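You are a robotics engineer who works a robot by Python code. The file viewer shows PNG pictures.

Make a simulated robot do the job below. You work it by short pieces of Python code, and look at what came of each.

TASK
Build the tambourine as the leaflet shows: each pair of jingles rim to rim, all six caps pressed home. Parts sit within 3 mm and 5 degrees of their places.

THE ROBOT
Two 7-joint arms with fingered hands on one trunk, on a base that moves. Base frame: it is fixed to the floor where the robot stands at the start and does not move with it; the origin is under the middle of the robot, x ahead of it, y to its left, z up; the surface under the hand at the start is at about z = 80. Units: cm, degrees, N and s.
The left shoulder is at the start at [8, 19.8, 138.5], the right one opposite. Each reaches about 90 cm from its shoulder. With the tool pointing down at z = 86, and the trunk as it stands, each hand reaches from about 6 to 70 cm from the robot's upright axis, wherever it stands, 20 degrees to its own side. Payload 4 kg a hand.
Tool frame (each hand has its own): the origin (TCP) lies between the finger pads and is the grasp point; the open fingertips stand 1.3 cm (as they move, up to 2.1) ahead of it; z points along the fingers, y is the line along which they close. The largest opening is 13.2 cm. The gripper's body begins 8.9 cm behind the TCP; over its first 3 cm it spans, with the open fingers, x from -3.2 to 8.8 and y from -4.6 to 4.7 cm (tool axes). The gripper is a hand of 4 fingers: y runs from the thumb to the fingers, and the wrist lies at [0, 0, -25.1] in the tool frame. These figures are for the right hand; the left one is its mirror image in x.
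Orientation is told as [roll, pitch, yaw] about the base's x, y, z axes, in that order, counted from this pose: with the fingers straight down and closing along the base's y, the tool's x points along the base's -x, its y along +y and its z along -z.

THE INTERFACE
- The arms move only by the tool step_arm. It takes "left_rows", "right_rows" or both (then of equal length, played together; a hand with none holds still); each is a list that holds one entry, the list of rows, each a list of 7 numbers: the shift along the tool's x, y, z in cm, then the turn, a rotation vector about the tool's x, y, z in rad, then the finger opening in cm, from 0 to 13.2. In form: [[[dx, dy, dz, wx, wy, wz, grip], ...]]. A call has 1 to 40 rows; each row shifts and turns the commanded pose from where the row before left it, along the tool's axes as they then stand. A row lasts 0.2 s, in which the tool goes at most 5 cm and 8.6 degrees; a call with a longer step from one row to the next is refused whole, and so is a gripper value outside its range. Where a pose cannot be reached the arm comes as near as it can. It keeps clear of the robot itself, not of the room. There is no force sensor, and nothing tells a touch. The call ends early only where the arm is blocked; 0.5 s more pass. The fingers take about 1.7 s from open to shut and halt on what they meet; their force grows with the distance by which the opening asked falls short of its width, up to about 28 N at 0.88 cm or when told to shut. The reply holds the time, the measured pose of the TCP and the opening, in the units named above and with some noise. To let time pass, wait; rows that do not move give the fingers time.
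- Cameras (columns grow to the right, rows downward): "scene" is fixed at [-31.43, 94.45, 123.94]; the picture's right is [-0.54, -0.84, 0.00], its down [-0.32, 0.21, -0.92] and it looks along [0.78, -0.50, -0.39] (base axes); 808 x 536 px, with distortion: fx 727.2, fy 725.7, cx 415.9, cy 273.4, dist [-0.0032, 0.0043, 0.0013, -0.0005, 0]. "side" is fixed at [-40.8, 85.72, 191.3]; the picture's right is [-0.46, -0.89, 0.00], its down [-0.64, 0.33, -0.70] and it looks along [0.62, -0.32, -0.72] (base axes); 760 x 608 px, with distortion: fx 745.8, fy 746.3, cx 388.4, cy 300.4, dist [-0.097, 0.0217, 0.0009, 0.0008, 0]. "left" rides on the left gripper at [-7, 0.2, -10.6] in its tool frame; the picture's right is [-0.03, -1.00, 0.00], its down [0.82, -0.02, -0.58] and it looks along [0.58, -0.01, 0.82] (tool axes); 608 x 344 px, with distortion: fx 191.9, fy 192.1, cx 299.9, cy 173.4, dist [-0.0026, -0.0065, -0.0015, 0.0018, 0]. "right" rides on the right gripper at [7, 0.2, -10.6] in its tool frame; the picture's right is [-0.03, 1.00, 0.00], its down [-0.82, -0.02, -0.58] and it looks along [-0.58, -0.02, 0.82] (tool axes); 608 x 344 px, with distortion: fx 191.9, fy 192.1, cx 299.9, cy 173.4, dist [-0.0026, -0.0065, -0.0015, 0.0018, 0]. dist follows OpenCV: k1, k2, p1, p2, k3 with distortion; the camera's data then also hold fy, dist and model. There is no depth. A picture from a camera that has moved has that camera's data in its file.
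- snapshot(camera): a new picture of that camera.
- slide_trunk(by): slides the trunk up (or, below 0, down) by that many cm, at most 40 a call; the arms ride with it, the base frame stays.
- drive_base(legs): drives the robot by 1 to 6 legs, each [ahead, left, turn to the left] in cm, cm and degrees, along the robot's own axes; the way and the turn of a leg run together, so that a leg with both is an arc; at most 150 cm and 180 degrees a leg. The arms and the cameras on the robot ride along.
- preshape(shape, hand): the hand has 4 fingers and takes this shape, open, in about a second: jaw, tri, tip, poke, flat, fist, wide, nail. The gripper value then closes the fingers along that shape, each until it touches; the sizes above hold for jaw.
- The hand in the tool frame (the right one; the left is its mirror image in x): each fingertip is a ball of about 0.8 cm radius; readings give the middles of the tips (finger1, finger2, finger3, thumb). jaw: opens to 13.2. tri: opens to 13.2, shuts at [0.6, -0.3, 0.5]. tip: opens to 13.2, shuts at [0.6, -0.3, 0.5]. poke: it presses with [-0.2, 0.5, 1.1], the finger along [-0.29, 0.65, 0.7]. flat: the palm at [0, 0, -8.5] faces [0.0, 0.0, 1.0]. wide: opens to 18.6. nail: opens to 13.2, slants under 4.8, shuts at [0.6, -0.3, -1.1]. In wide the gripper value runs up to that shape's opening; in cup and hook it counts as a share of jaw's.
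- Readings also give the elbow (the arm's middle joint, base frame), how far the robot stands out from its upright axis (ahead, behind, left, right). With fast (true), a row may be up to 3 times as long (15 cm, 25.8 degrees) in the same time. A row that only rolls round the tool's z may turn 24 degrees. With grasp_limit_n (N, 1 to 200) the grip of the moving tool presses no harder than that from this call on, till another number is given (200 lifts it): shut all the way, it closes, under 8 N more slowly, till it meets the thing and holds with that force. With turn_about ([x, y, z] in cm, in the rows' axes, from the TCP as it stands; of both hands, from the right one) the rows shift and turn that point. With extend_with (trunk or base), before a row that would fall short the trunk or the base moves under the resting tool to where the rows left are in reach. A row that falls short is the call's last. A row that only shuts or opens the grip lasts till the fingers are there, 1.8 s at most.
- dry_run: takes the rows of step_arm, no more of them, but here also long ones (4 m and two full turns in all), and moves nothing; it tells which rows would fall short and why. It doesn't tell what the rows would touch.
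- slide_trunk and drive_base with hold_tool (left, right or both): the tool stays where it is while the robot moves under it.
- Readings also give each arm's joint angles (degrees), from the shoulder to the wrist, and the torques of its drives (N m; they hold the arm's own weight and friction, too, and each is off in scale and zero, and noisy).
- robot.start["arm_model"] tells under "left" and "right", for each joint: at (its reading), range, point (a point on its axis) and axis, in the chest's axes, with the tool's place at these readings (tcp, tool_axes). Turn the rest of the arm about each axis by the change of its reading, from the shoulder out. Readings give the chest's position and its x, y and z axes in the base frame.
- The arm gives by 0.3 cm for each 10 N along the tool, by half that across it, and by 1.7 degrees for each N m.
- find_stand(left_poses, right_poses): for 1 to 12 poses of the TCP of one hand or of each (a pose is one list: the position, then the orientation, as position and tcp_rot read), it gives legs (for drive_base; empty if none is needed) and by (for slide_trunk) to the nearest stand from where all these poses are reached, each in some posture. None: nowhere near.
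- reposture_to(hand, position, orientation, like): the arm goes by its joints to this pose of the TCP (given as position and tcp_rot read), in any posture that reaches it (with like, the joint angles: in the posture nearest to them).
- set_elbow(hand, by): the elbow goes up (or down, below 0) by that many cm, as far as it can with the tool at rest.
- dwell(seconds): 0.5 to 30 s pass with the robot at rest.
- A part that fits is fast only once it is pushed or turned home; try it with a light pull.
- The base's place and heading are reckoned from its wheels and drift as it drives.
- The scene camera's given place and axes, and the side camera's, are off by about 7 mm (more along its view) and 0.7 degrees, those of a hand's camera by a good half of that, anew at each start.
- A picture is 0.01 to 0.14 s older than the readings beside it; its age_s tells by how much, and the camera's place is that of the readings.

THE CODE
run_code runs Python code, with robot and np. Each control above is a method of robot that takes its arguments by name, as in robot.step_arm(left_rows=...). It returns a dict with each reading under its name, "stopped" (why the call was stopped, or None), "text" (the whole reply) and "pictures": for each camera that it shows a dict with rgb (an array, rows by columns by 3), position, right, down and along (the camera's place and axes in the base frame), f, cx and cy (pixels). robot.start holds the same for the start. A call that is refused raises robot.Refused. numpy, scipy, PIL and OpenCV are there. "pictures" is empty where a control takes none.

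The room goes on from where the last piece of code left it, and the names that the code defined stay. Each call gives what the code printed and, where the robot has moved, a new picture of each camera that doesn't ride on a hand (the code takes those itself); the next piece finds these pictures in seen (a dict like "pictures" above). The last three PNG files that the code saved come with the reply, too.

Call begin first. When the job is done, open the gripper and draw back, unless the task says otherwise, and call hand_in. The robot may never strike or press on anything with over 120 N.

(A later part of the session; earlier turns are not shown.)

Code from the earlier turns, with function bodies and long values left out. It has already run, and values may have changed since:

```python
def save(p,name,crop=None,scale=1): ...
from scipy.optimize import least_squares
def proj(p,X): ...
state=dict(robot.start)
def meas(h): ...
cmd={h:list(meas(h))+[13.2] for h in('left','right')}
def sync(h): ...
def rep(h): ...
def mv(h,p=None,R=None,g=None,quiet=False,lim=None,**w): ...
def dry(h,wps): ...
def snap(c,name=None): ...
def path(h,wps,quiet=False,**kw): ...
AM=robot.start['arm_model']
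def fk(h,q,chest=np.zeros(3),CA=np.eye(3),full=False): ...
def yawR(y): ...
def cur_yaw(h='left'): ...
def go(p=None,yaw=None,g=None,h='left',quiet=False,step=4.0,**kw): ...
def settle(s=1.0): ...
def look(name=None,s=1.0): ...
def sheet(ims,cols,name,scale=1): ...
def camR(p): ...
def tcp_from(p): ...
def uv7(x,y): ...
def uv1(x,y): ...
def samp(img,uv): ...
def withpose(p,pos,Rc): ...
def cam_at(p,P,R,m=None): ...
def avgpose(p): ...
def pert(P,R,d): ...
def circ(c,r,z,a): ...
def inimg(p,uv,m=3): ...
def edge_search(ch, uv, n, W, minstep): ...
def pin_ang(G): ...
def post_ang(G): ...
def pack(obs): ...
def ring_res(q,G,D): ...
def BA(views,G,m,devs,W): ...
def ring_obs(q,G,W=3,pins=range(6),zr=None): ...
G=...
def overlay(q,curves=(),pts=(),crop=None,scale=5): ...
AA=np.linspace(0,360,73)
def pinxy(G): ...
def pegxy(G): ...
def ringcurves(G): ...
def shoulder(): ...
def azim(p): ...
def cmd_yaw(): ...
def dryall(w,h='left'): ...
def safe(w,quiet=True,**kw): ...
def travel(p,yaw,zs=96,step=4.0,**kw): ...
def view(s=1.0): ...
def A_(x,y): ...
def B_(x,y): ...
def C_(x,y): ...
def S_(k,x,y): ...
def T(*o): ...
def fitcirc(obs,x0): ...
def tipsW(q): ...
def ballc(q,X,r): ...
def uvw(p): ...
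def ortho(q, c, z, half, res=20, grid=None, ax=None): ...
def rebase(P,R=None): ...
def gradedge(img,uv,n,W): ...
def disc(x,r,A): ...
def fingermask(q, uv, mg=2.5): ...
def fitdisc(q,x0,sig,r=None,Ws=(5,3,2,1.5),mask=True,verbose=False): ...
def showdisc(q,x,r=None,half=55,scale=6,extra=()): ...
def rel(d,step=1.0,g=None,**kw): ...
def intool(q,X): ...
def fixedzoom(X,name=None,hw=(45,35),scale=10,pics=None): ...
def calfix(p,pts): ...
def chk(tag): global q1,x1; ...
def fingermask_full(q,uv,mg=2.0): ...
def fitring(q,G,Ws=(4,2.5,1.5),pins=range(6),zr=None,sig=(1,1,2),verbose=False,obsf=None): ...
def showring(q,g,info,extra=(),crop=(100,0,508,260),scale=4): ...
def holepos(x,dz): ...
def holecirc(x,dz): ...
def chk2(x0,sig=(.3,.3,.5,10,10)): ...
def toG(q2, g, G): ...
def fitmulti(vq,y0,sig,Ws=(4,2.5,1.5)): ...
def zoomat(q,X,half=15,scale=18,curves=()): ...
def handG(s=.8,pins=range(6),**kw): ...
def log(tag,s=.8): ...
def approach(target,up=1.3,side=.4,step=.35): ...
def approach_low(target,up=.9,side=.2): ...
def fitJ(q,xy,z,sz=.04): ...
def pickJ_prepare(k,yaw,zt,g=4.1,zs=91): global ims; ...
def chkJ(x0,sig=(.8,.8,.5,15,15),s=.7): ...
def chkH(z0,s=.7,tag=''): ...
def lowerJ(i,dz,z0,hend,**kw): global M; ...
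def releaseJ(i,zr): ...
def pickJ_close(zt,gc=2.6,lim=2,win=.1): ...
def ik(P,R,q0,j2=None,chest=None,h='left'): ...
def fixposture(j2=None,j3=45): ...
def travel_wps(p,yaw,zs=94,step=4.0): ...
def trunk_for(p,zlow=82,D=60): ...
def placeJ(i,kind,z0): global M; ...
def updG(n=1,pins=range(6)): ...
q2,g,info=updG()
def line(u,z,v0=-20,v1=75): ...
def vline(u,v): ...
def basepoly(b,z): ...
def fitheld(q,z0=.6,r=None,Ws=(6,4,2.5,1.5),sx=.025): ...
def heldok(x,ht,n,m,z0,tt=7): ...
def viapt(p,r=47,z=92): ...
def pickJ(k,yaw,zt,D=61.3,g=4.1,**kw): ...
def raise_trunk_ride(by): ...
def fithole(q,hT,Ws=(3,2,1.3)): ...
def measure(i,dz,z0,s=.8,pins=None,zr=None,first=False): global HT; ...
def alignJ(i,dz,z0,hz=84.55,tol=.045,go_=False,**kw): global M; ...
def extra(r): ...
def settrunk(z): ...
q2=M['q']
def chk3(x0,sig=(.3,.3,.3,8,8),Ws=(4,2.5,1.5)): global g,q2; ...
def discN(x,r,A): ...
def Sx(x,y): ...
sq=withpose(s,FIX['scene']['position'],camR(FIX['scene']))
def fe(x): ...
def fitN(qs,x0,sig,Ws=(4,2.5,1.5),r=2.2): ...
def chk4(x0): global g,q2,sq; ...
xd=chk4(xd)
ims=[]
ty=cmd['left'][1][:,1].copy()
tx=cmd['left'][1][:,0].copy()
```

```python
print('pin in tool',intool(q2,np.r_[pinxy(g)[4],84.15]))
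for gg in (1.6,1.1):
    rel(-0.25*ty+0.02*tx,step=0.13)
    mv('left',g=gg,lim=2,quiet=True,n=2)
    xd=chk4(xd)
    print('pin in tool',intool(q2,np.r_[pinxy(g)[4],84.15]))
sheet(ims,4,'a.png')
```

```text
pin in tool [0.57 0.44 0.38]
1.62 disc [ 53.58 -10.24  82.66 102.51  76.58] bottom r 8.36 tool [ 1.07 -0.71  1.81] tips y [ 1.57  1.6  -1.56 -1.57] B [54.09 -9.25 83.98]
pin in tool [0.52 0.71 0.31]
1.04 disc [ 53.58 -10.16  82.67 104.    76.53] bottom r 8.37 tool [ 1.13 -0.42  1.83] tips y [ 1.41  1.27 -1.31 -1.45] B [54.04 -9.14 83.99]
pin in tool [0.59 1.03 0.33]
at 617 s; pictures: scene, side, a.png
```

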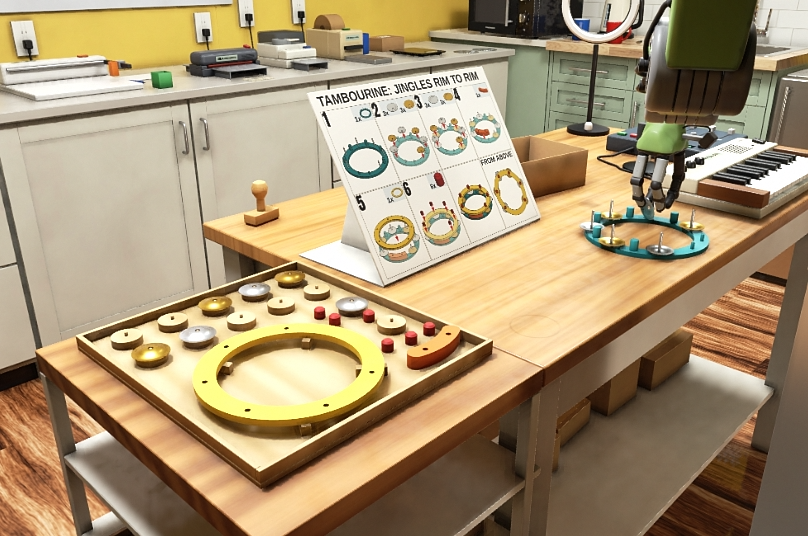

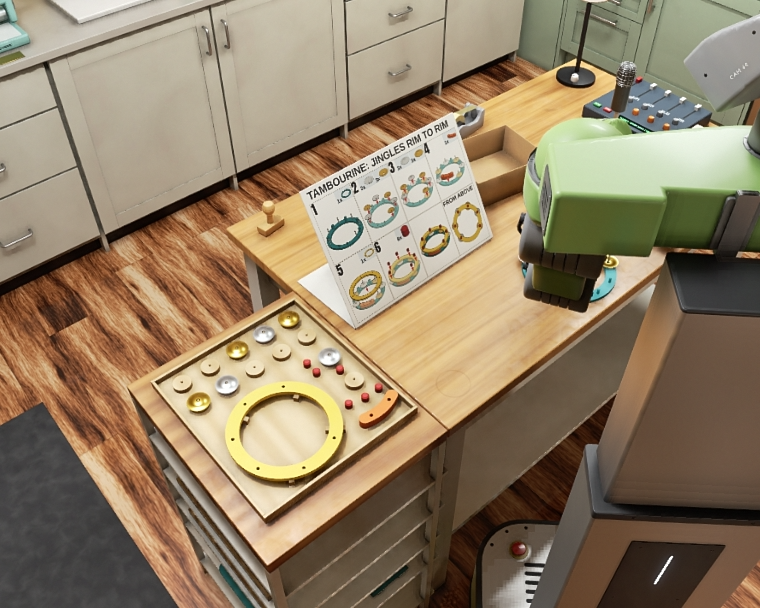

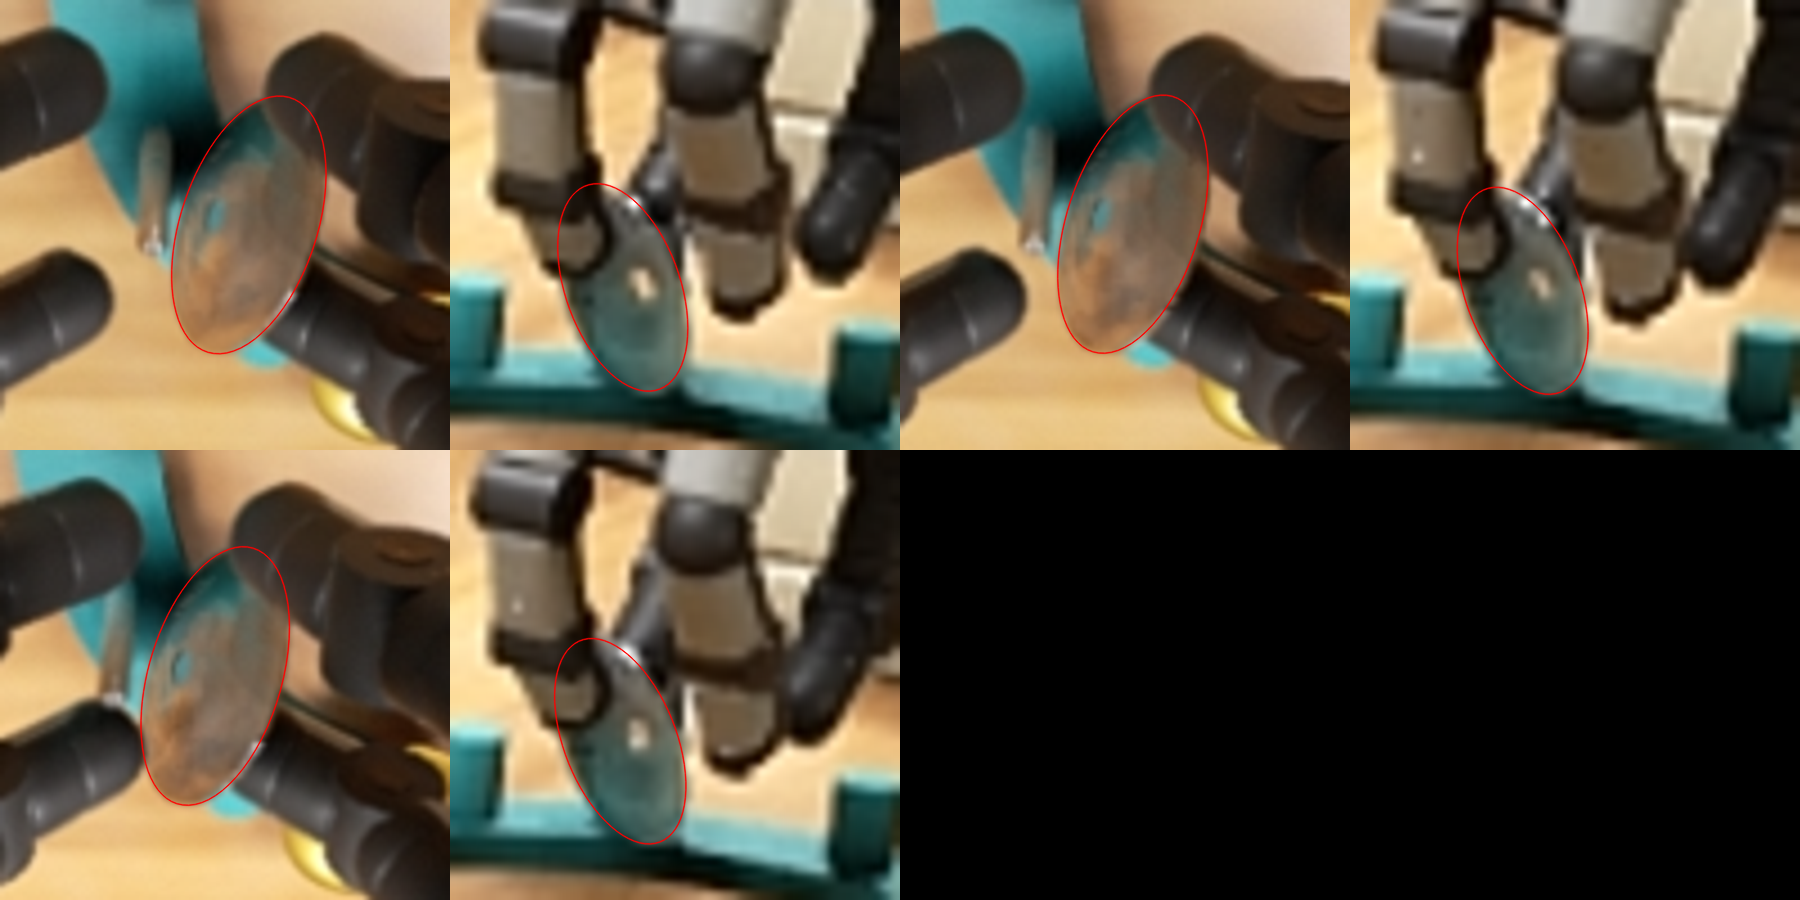

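```python
ims=[]
rel(-0.22*ty,step=0.11)
mv('left',g=0.6,lim=2,quiet=True,n=2)
xd=chk4(xd)
rel(-0.15*ty,step=0.1)
mv('left',g=0.0,lim=3,quiet=True,n=3)
xd=chk4(xd)
print(state['left_fingertips'])
sheet(ims,4,'a.png')
```

```text
0.72 disc [ 53.47 -10.27  82.61 104.6   92.39] bottom r 8.52 tool [ 0.91 -0.09  1.85] tips y [ 1.19  1.08 -1.04 -1.09] B [54.16 -9.13 83.96]
0.04 disc [53.28 -9.76 82.77 85.38 92.  ] bottom r 7.43 tool [ 0.85 -0.63  1.69] tips y [ 0.67  0.81 -0.74 -0.74] B [54.24 -9.42 83.9 ]
[[-1.81, 0.67, 0.39], [1.88, 0.81, 0.51], [1.86, -0.74, 0.56], [-1.74, -0.74, 0.46]]
at 622 s; pictures: scene, side, a.png
```

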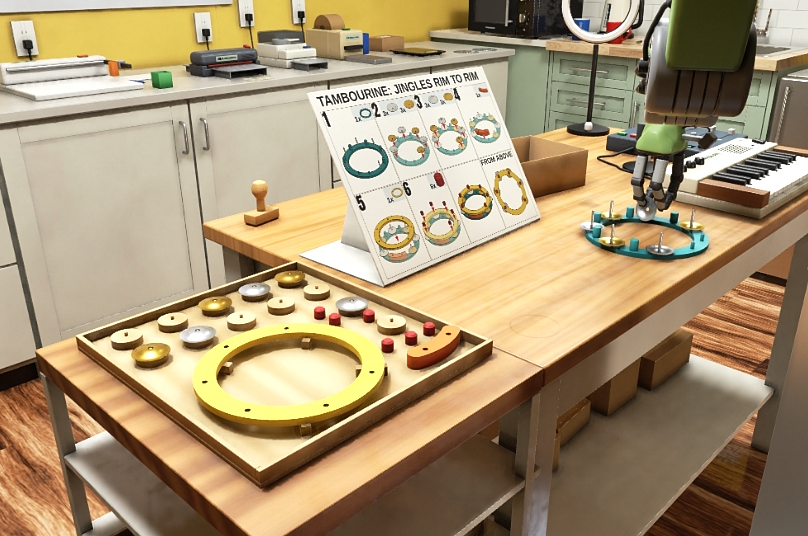

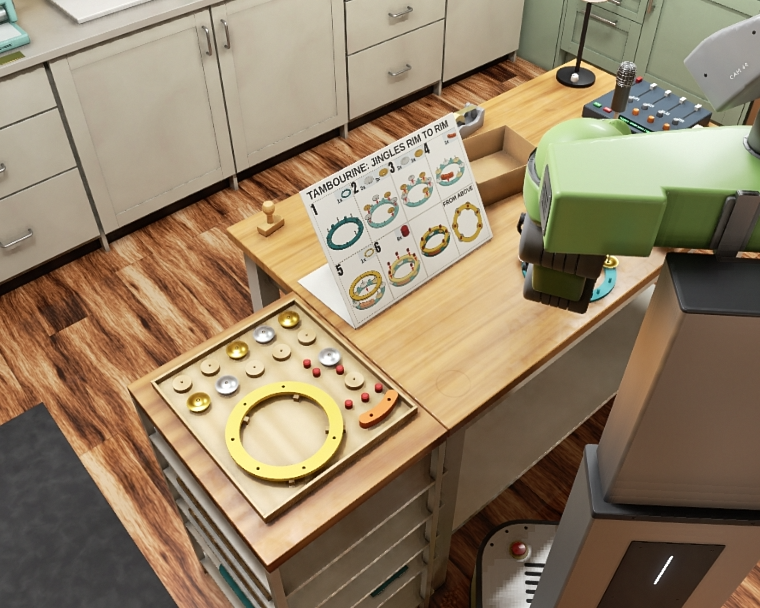

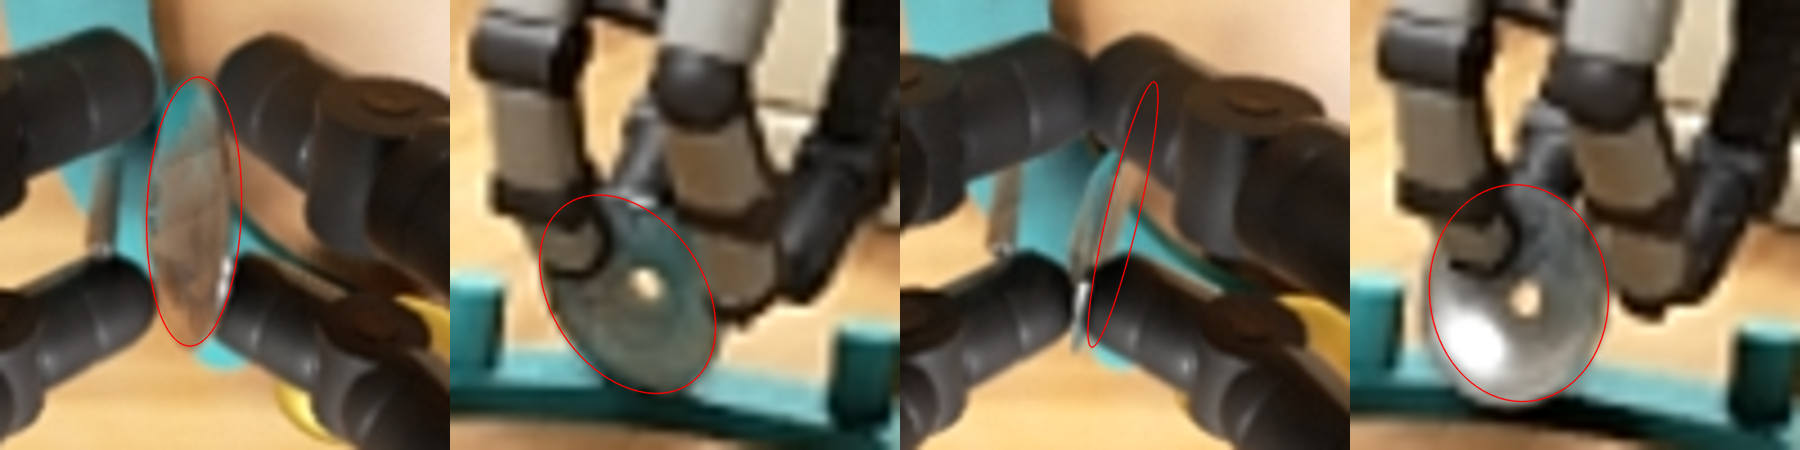

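```python
ims=[]
mv('left',g=0.0,lim=8,quiet=True,n=3)
xd=chk4(np.array([53.3,-9.75,82.75,76,92.]))
rel([0,0,1.5],step=0.5)
xd=chk4(xd+[0,0,1.5,0,0])
rel([0,0,2.5],step=0.8)
xd=chk4(xd+[0,0,2.5,0,0])
uu2=proj(sq,xd[None,:3])[0].astype(int)
ims[-1]=overlay(sq,[discN(xd,2.2,AA)[0]],crop=(uu2[0]-25,uu2[1]-25,uu2[0]+25,uu2[1]+25),scale=9)
print(state['left_fingertips'])
sheet(ims,4,'a.png')
```

```text
0.0 disc [53.27 -9.64 82.74 77.96 95.17] bottom r 7.1 tool [ 0.87 -0.75  1.72] tips y [ 0.56  0.66 -0.65 -0.51] B [54.24 -9.52 83.94]
0.0 disc [53.34 -9.65 84.26 78.79 94.78] bottom r 7.22 tool [ 0.95 -0.71  1.7 ] tips y [ 0.56  0.66 -0.65 -0.51] B [54.23 -9.51 85.44]
0.0 disc [53.53 -9.77 86.69 79.41 95.41] bottom r 7.31 tool [ 0.99 -0.69  1.79] tips y [ 0.56  0.66 -0.65 -0.51] B [54.37 -9.61 87.96]
[[-1.87, 0.56, 0.46], [1.82, 0.66, 0.53], [1.84, -0.65, 0.52], [-1.86, -0.51, 0.43]]
at 627 s; pictures: scene, side, a.png
```

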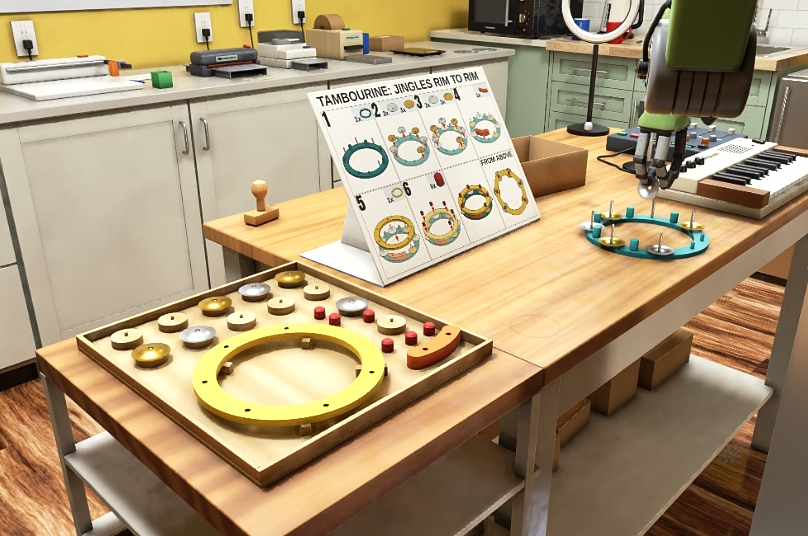

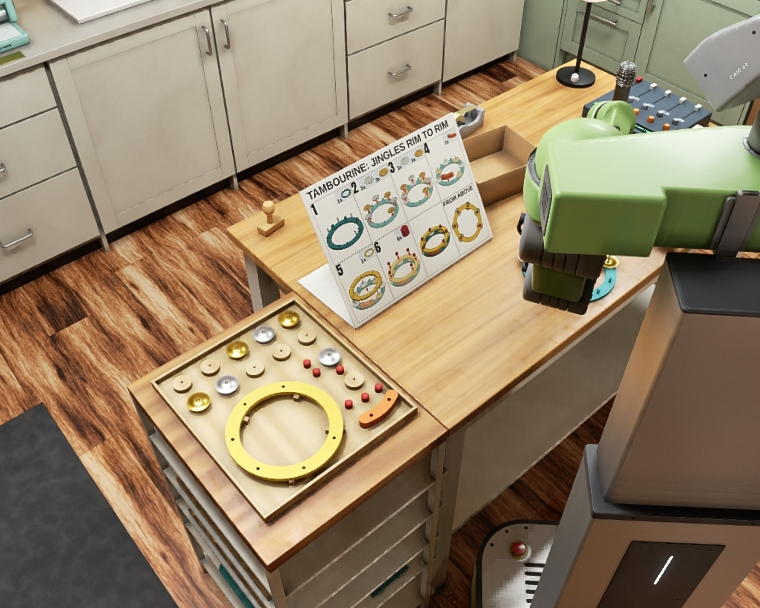

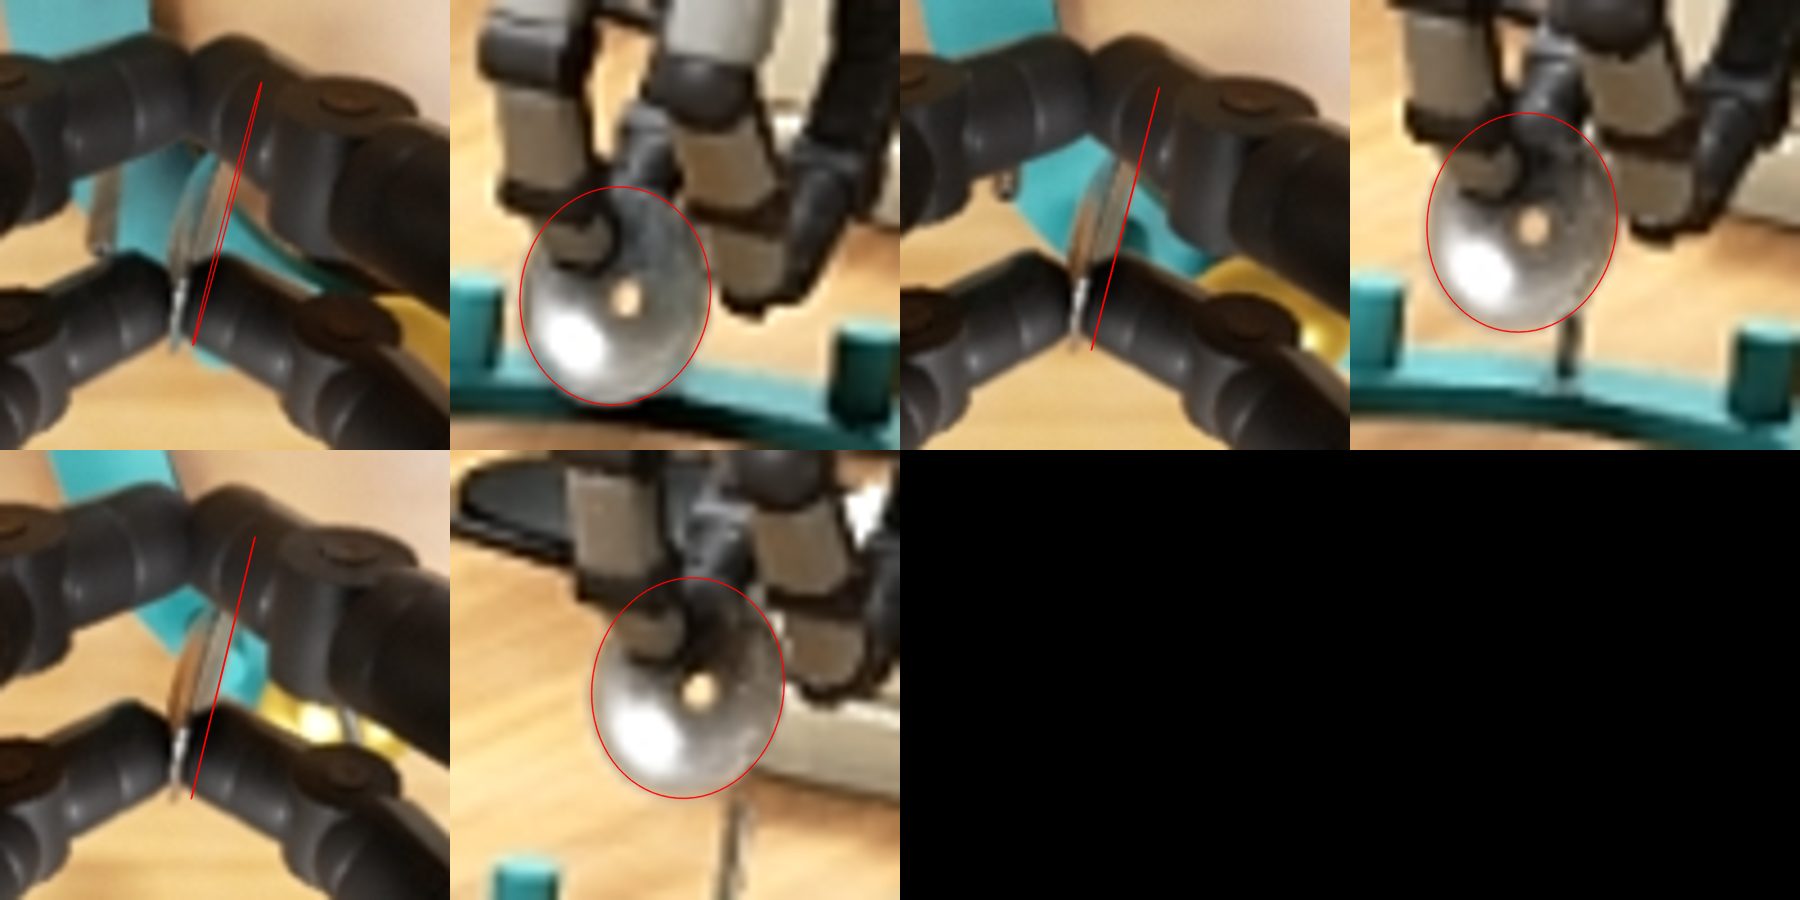

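```python
qs_=[view(.5) for _ in range(3)]
q=dict(qs_[0]); q['rgb']=np.mean([a['rgb'] for a in qs_],0).astype(np.uint8)
q2,g,info=fitring(q,G,pins=[j for j in range(6) if j!=4],zr=(82.3,83.9))
ss=[snap('scene')['rgb'] for _ in range(4)]; sq['rgb']=np.mean(ss,0).astype(np.uint8)
def bowlcurves(x):
    C,n=discN(x,2.2,AA); out=[C]
    Rs=(2.2**2+.58**2)/(2*.58)
    for r in (1.6,1.0,0.31):
        d=np.sqrt(Rs*Rs-r*r)-(Rs-.58); y=x.copy(); y[:3]-=d*n; out.append((discN(y,r,AA)[0],1))
    return out
ims=[]
for pol,az in ((79,95),(74,93),(70,92)):
    x=xd.copy(); x[3]=pol; x[4]=az
    ims.append(overlay(q2,bowlcurves(x),crop=(280,130,330,205),scale=10))
ims.append(overlay(q2,[],crop=(280,130,330,205),scale=10))
sheet(ims,4,'a.png')
save(overlay(sq,bowlcurves(xd),crop=(uu2[0]-30,uu2[1]-30,uu2[0]+30,uu2[1]+40),scale=12),'b.png')
print(g, q2['base'])
```

```text
{'c': array([48.32, -4.2 ]), 'a': np.float64(19.661389303119428), 'z': np.float64(80.71507441046737), 'Ro': np.float64(10.356461485348266), 'Ri': np.float64(7.960485475124162), 'Rp': np.float64(9.157532255073283), 'sp': 50.0, 'ztop': 84.2, 'zpost': np.float64(82.41507441046737), 'bo': np.float64(0.00243216540699623), 'bw': np.float64(0.06439337392074901)} (array([ 52.73, -10.68,  88.47]), array([[ 0.97,  0.24,  0.  ],
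       [ 0.24, -0.97,  0.01],
       [ 0.  , -0.01, -1.  ]]))
at 628 s; pictures: scene, side, a.png, b.png
```

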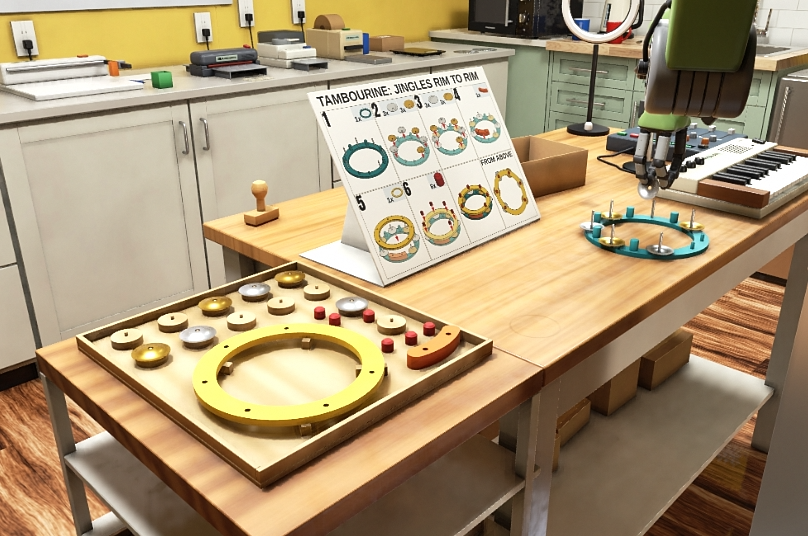

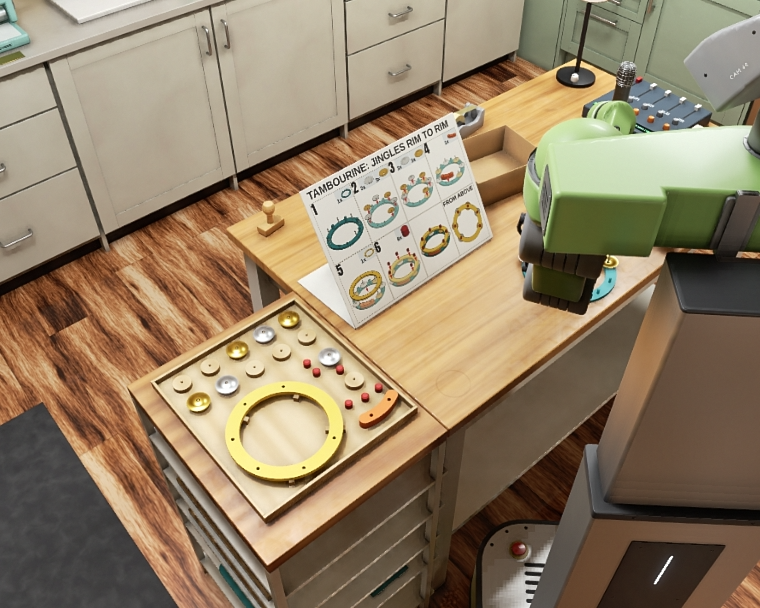

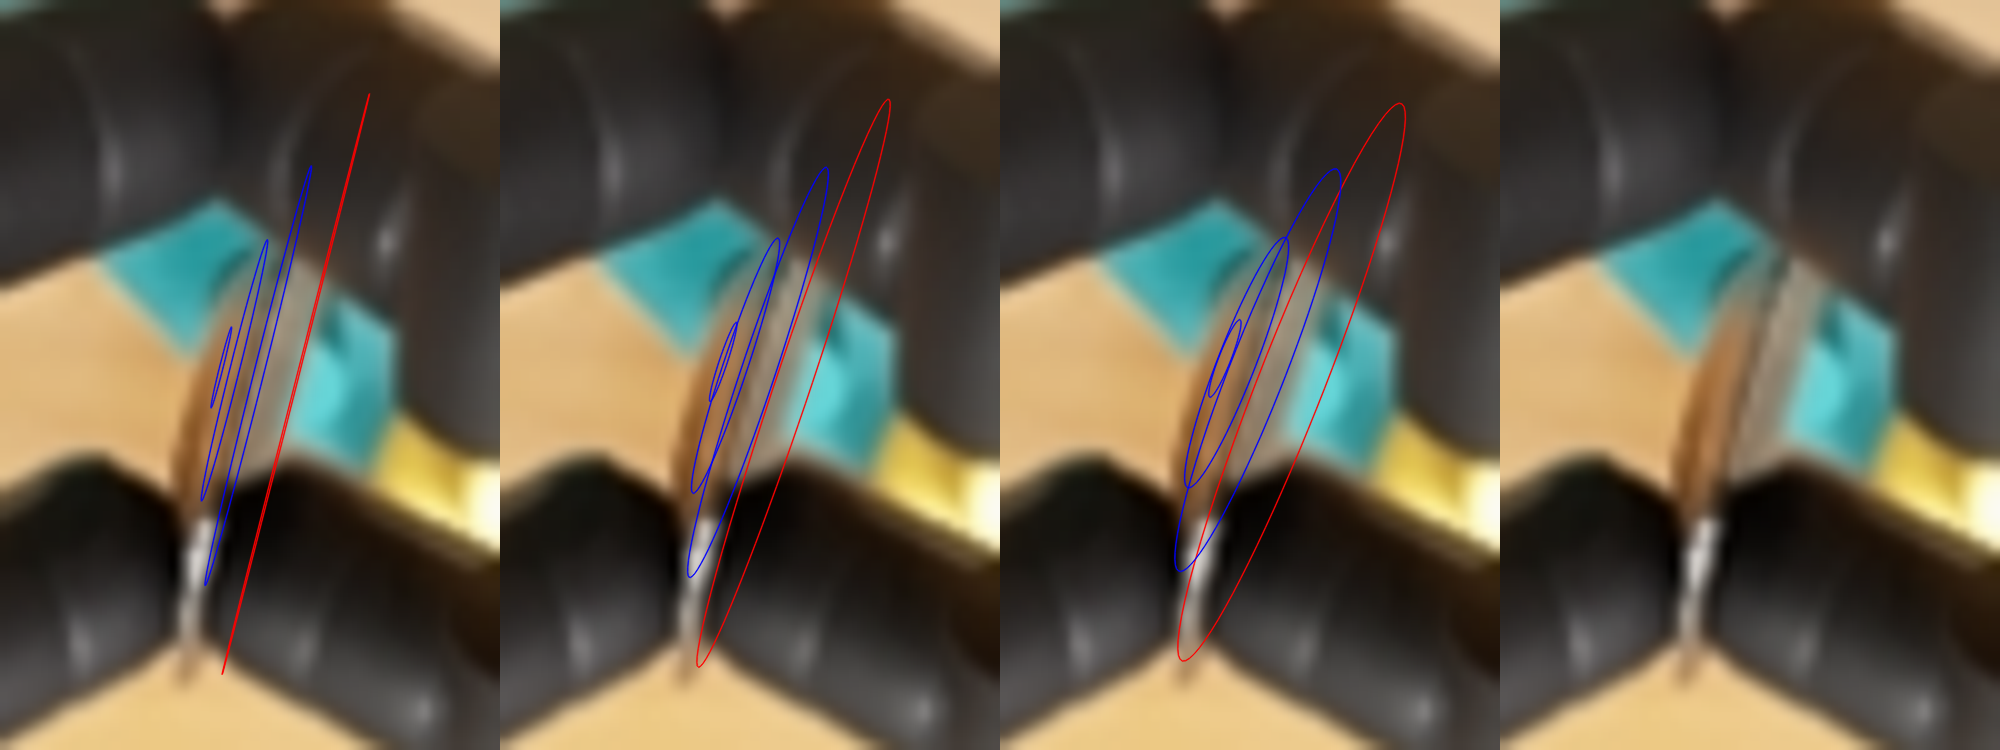

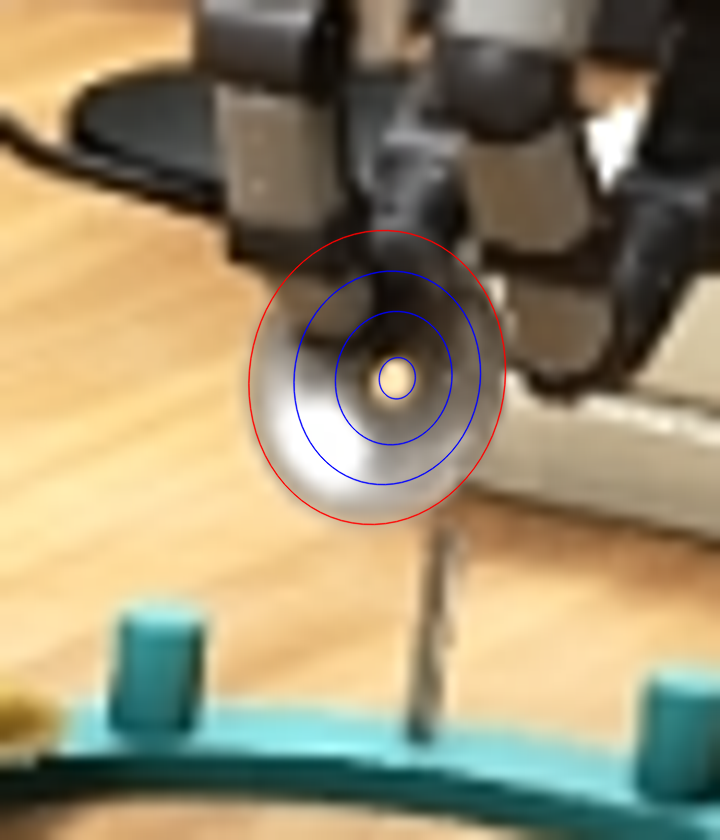

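```python
def fit_shift(sq,g):
    # image shift from the two posts beside pin 4 (sides and tops) and pin 4
    img=sq['rgb'].astype(float); teal=(img[...,1]+img[...,2])/2-img[...,0]
    posts=circ(g['c'],g['Rp'],0,post_ang(g))[:,:2]
    du=[];dv=[]
    for xy in posts[3:5]:
        for z in (81.6,81.9):
            X=np.r_[xy,z]; c=proj(sq,X)[0]; hw=.65*sq['f']/((X-sq['position'])@sq['along'])
            n=np.array([[1.,0],[-1,0]]); off,ok=edge_search(teal,c+n*hw,n,2,5); du.append((off[0]-off[1])/2)
        top=proj(sq,circ(xy,.65,g['zpost'],AA)); k=top[:,1].argmin(); n=np.array([[0,-1.]])
        off,ok=edge_search(teal,top[k][None],n,2,5); dv.append(-off[0])
    return np.array(du),np.array(dv)
du,dv=fit_shift(sq,g); print(du,dv)
sq['cx']+=du.mean(); sq['cy']+=dv.mean()
print(fit_shift(sq,g))
P,R=q2['base']
near=np.array([(1785,265),(1760,340),(1738,430),(1712,520),(1697,600)],float); far=np.array([(1825,300),(1800,390),(1785,440)],float); end=np.array([[1683,685.]])
tp=lambda a:(a-[1500,0]+.5)/10+[280,130]-.5
img=sq['rgb'].astype(float); lum=img[...,0]
u0=proj(sq,xd[:3]-.55*discN(xd,1,AA)[1])[0]; yy,xx=np.mgrid[int(u0[1])-3:int(u0[1])+5,int(u0[0])-3:int(u0[0])+5]
w=np.clip(img[yy,xx,0]-img[yy,xx,2]-25,0,None)*(np.hypot(xx-u0[0],yy-u0[1])<3.2); uh=np.array([(w*xx).sum(),(w*yy).sum()])/w.sum(); print(u0,uh)
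Af=np.arange(0,360,.5)
def f(x):
    C,n=discN(x,2.2,Af); uv=proj(q2,C); dep=(C-q2['position'])@q2['along']; nr=dep<dep.mean()
    r=[np.linalg.norm(uv[nr]-p,axis=1).min()/.4 for p in tp(near)]+[np.linalg.norm(uv[~nr]-p,axis=1).min()/.4 for p in tp(far)]
    r+=list((uv[uv[:,1].argmax()]-tp(end)[0])/.7)
    r+=list((proj(sq,x[:3]-.55*n)[0]-uh)/.15)
    A=np.arange(0,360,6.); u=proj(sq,discN(x,2.2,A)[0]); r+=list((((u-E)*N_).sum(1)/.6)[OK])
    return np.array(r)
x=xd.copy(); x[3]=74; x[4]=93; x[:3]+=.2*R[:,1]
for it in range(2):
    A=np.arange(0,360,6.); u=proj(sq,discN(x,2.2,A)[0]); T_=proj(sq,discN(x,2.2,A+.5)[0])-u; T_/=np.linalg.norm(T_,axis=1,keepdims=True); N_=np.stack([T_[:,1],-T_[:,0]],1)
    off,OK,b=gradedge(img,u,N_,1.5); E=u+off[:,None]*N_; OK&=u[:,1]>u[:,1].mean()-3
    x=least_squares(f,x,loss='soft_l1',diff_step=1e-4).x
n=discN(x,1,AA)[1]; CT=intool(q2,x[:3]); NT=n@R; HT4=CT-.55*NT
print(x,CT,NT,HT4,np.round(f(x),1))
sheet([overlay(q2,bowlcurves(x),crop=(280,130,330,205),scale=10),overlay(sq,bowlcurves(x)+ringcurves(g),crop=(uu2[0]-30,uu2[1]-25,uu2[0]+35,uu2[1]+45),scale=11)],2,'a.png')
```

```text
[0.23 0.14 0.38 0.42] [0.35 0.56]
(array([-0.11, -0.18,  0.05,  0.03]), array([-0.12,  0.09]))
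[649.84 187.48] [649.41 187.25]
[53.71 -9.88 86.71 74.5  95.81] [ 1.14 -0.54  1.77] [ 0.13 -0.96 -0.26] [ 1.07 -0.01  1.91] [ 0.3  0.6  0.5  0.1  0.5  0.2  0.2  0.2  0.9  0.3 -0.   0.4 -0.1 -0.6  0.6 -0.1 -0.2  0.4  0.2  0.1 -0.1  0.1  0.1 -0.   0.1  0.   0.1  0.2  0.1 -0.2 -0.1
  0.1  0.1 -0.  -0.4  0.5  0.4 -2.1  0.5 -0.3]
at 628 s; pictures: a.png
```

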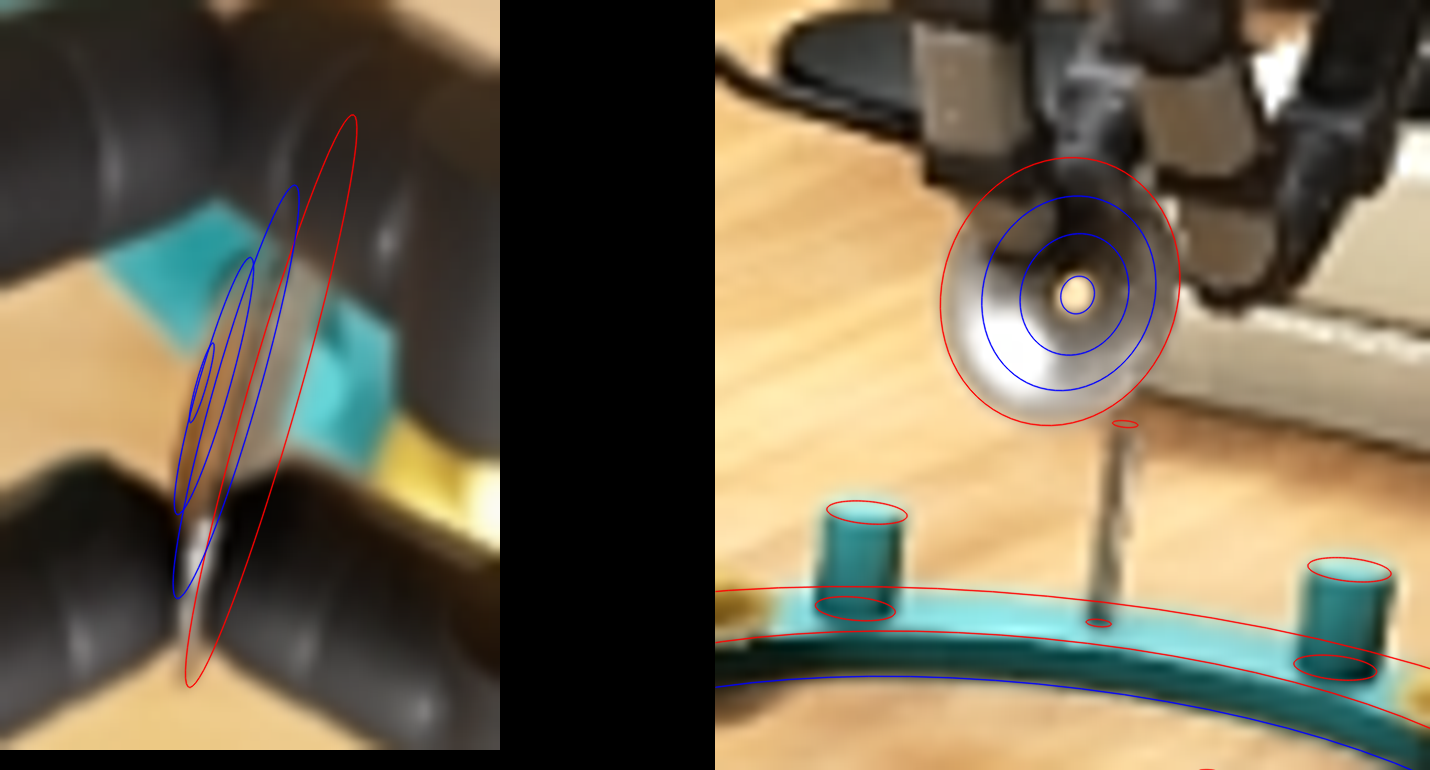

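```python
def Rthread(phi,theta):
    # disc normal NT tilted by theta from vertical; wrist toward azimuth phi
    n=NT/np.linalg.norm(NT); zt=np.array([0,0,1.]); e=zt-(zt@n)*n; e/=np.linalg.norm(e)   # in-plane forward direction (tool)
    d=-np.array([np.cos(np.radians(phi)),np.sin(np.radians(phi)),0]); th=np.radians(theta)
    nW=np.cos(th)*np.array([0,0,1])+np.sin(th)*d; eW=np.cos(th)*d-np.sin(th)*np.array([0,0,1])
    return np.stack([eW,np.cross(nW,eW),nW],1)@np.stack([e,np.cross(n,e),n],1).T
def handballs(g_=0):
    B=[]
    for sx in(-1.8,1.8):
        for sy in(-1,1):
            t=np.array([sx,sy*(g_/2+.8),.5]); kn=np.array([sx,sy*(abs(t[1])*.55+3.3),-4.3]); rt=np.array([sx,sy*3.2,-8.7])
            for s in np.linspace(0,1,8): B.append(np.r_[t+(kn-t)*s+[0,sy*.4*np.sin(np.pi*s),0],.8+.35*s]); B.append(np.r_[kn+(rt-kn)*s,1.2])
    for x_ in np.linspace(-3.2,3.2,5):
        for y_ in(-4.7,0,4.7):
            for z_ in(-8.9,-11.9,-14): B.append([x_,y_,z_,.2])
    for y_ in(-3,3):
        for z_ in(-8.9,-12.5): B.append([-8.8,y_,z_,.2])
    for z_ in np.arange(-15,-30,-3): B.append([0,0,z_,5.5])
    return np.array(B)
def clearance(P,R,g_=0,skip=(4,)):
    B=handballs(g_); X=P+B[:,:3]@R.T; r=B[:,3]; out={'table':(X[:,2]-r-80).min()}
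    def cyl(xy,rad,top):
        dr=np.maximum(np.linalg.norm(X[:,:2]-xy,axis=1)-rad,0); dz=np.maximum(X[:,2]-top,0); return (np.hypot(dr,dz)-r).min()
    for i,xy in enumerate(pinxy(g)): out['pin%d'%i]=cyl(xy,.25,84.2); out['j%d'%i]=cyl(xy,2.2,81.3)
    out['post']=min(cyl(xy,.65,82.42) for xy in circ(g['c'],g['Rp'],0,post_ang(g))[:,:2])
    return {k:round(float(v),2) for k,v in out.items() if v<2.5}
pin4=pinxy(g)[4]
for phi in (125,140,155,165):
    for th in (10,15,20):
        R_=Rthread(phi,th); P_=np.r_[pin4,83.0]-R_@HT4
        qj,e=ik(P_,R_,np.array(state['left_joint angles']))
        print(phi,th,clearance(P_,R_,1.5),qj.round(0),round(e,2))
print(AM['left']['range'])
```

```text
125 10 {'table': 0.31, 'pin0': 1.86, 'pin1': 1.03, 'pin2': 0.52, 'j2': 2.17, 'j3': 1.47, 'pin4': 0.22, 'j4': 0.19, 'post': 0.33} [ -14.    3.  -12.  107.   19.  -40. -172.] 1.28
125 15 {'table': 0.8, 'pin1': 2.28, 'pin2': 0.59, 'j3': 1.52, 'pin4': 0.2, 'j4': 0.36, 'post': 0.4} [ -13.    5.  -12.  108.   24.  -50. -172.] 0.73
125 20 {'table': 1.24, 'pin2': 1.35, 'j3': 1.6, 'pin4': 0.19, 'j4': 0.53, 'post': 0.45} [ -11.    7.  -12.  109.   29.  -59. -172.] 0.12
140 10 {'table': 0.31, 'pin0': 0.82, 'pin1': 0.85, 'j3': 2.12, 'pin4': 0.22, 'j4': 0.19, 'j5': 1.55, 'post': 1.12} [ -21.  -21.   35.   77.  -15.  -33. -137.] 0.0
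140 15 {'table': 0.8, 'pin0': 2.28, 'pin1': 2.15, 'j3': 2.18, 'pin4': 0.2, 'j4': 0.36, 'j5': 1.68, 'post': 1.12} [ -21.  -18.   33.   81.   -6.  -43. -141.] 0.0
140 20 {'table': 1.24, 'j3': 2.24, 'pin4': 0.19, 'j4': 0.53, 'j5': 1.87, 'post': 1.13} [ -21.  -16.   32.   83.    1.  -53. -142.] 0.0
155 10 {'table': 0.31, 'pin0': 2.31, 'j1': 2.42, 'pin4': 0.22, 'j4': 0.19, 'pin5': 1.79, 'j5': 0.01, 'post': 0.39} [-32. -19.  40.  68. -40. -51. -97.] 0.0
155 15 {'table': 0.8, 'pin4': 0.2, 'j4': 0.36, 'pin5': 1.8, 'j5': 0.37, 'post': 0.4} [ -31.  -17.   40.   71.  -29.  -56. -104.] 0.0
155 20 {'table': 1.24, 'pin4': 0.19, 'j4': 0.53, 'pin5': 1.8, 'j5': 0.78, 'post': 0.41} [ -29.  -15.   39.   73.  -19.  -63. -110.] 0.0
165 10 {'table': 0.31, 'pin0': 0.91, 'pin4': 0.22, 'j4': 0.19, 'pin5': 0.51, 'j5': -0.54, 'post': -0.17} [-37. -14.  42.  60. -43. -65. -80.] 0.0
165 15 {'table': 0.8, 'pin0': 2.2, 'pin4': 0.2, 'j4': 0.36, 'pin5': 0.52, 'j5': -0.03, 'post': -0.15} [-35. -13.  42.  63. -34. -68. -87.] 0.0
165 20 {'table': 1.24, 'pin4': 0.19, 'j4': 0.53, 'pin5': 0.52, 'j5': 0.47, 'post': -0.12} [-34. -11.  41.  65. -25. -73. -92.] 0.0
[[-107.0, 107.0], [-66.0, 124.0], [-26.0, 95.0], [2.0, 147.0], [-164.0, 164.0], [-164.0, 164.0], [-172.0, 172.0]]
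at 628 s; pictures: none, as the robot has not moved
```

```python
RT=Rthread(147,15); PT=np.r_[pin4,86.5]-RT@HT4
qj,e=ik(PT,RT,np.array([-25,-17,36,77,-15,-47,-128.])); print(qj,e, fk('left',qj,np.array(state['chest position']),np.array(state['chest axes']).T,full=True)[2].round(1))
print(clearance(PT-[0,0,3.5],RT,1.5))
off=cmd['left'][0]-meas('left')[0]; print('cmd-meas',off)
rebase(cmd['left'][0]-off)
pa=np.array([48,-6,93.])
w=[dict(p=pa,step=2),dict(p=pa,R=yawR(-225)),dict(p=pa,R=yawR(-280)),dict(p=PT+[-2,2,5],R=RT),dict(p=PT+[0,0,1.5],R=RT,step=1.5)]
print(dryall(w))
```

```text
[ -25.78  -19.99   39.17   81.14  -14.41  -54.05 -124.62] 3.6516915213057624e-07 [[ 15.9  30.1 138.6]
 [ 15.9  30.2 128.6]
 [ 12.7  35.  112.8]
 [ 17.6  27.6  98.1]
 [ 23.2  19.   96.3]
 [ 34.4   1.9  99.9]
 [ 39.5  -1.4  96.4]]
{'table': 0.8, 'pin0': 2.26, 'pin1': 2.4, 'pin4': 0.2, 'j4': 0.36, 'j5': 1.04, 'post': 0.8}
cmd-meas [0.31 0.06 0.48]
every row is in reach
left fingertips at the last pose, as now bent (base frame): [[53.5, -8.5, 87.9], [51.7, -11.6, 88.1], [52.4, -11.8, 89.3], [54.0, -8.6, 88.9]]
at 628 s; pictures: scene, side
```

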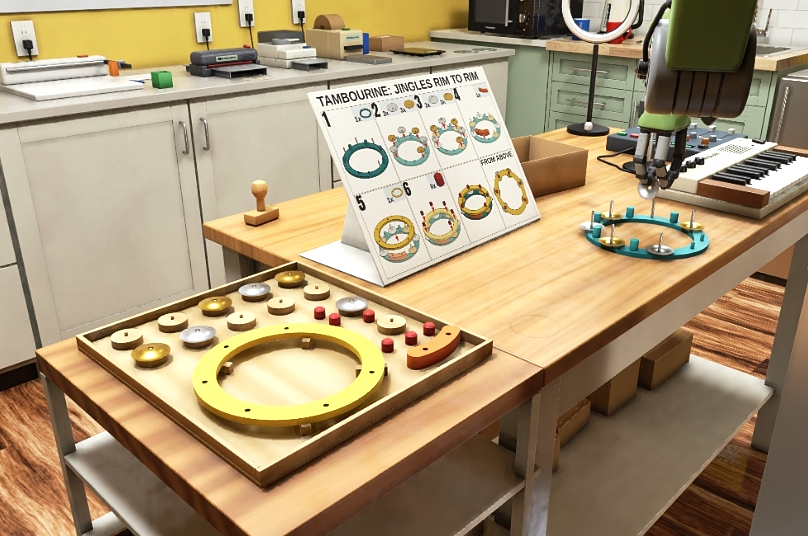

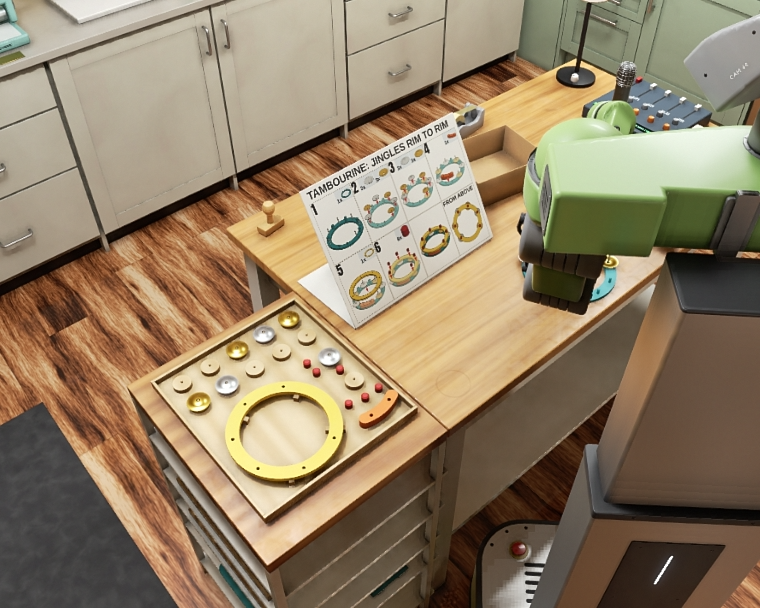

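```python
path('left',[dict(p=pa,step=1.5),dict(p=pa,R=yawR(-225),ang=6),dict(p=pa,R=yawR(-280),ang=6)])
path('left',[dict(p=PT+[-2,2,6],R=RT,ang=5,step=1.5)])
settrunk(134)
q=view(.8); save(q,'a.png',scale=2.5); print(state['left_elbow'],state['left_fingertips'])
```

```text
["left joints allow a turn about the tool's z of: [100.0, -270.0]"]
left t 634.1 p [48.   -5.81 93.12] rpy [-0.2, -0.5, 79.4] err [0.   0.19 0.12] rot [ 0.46 -0.29 -0.6 ] grip 0.0 q [-17.8, 7.1, 58.0, 48.2, 61.0, -149.6, -80.6]
["left joints allow a turn about the tool's z of: [40.0, -290.0]"]
left t 637.2 p [50.47 -7.92 93.42] rpy [-59.4, 6.0, 60.6] err [-0.17 -0.01  0.09] rot [ 0.79 -0.18 -0.38] grip 0.0 q [-27.2, -18.1, 28.7, 101.4, -7.3, -67.7, -126.5]
 trunk 133.75 hand err [ 0.04 -0.03  0.15] [-27.2, -18.1, 26.1, 97.1, -11.9, -60.3, -125.0]
[16.29, 29.79, 101.68] [[-1.87, 0.56, 0.46], [1.82, 0.66, 0.53], [1.84, -0.65, 0.52], [-1.86, -0.51, 0.43]]
at 639 s; pictures: scene, side, a.png
```

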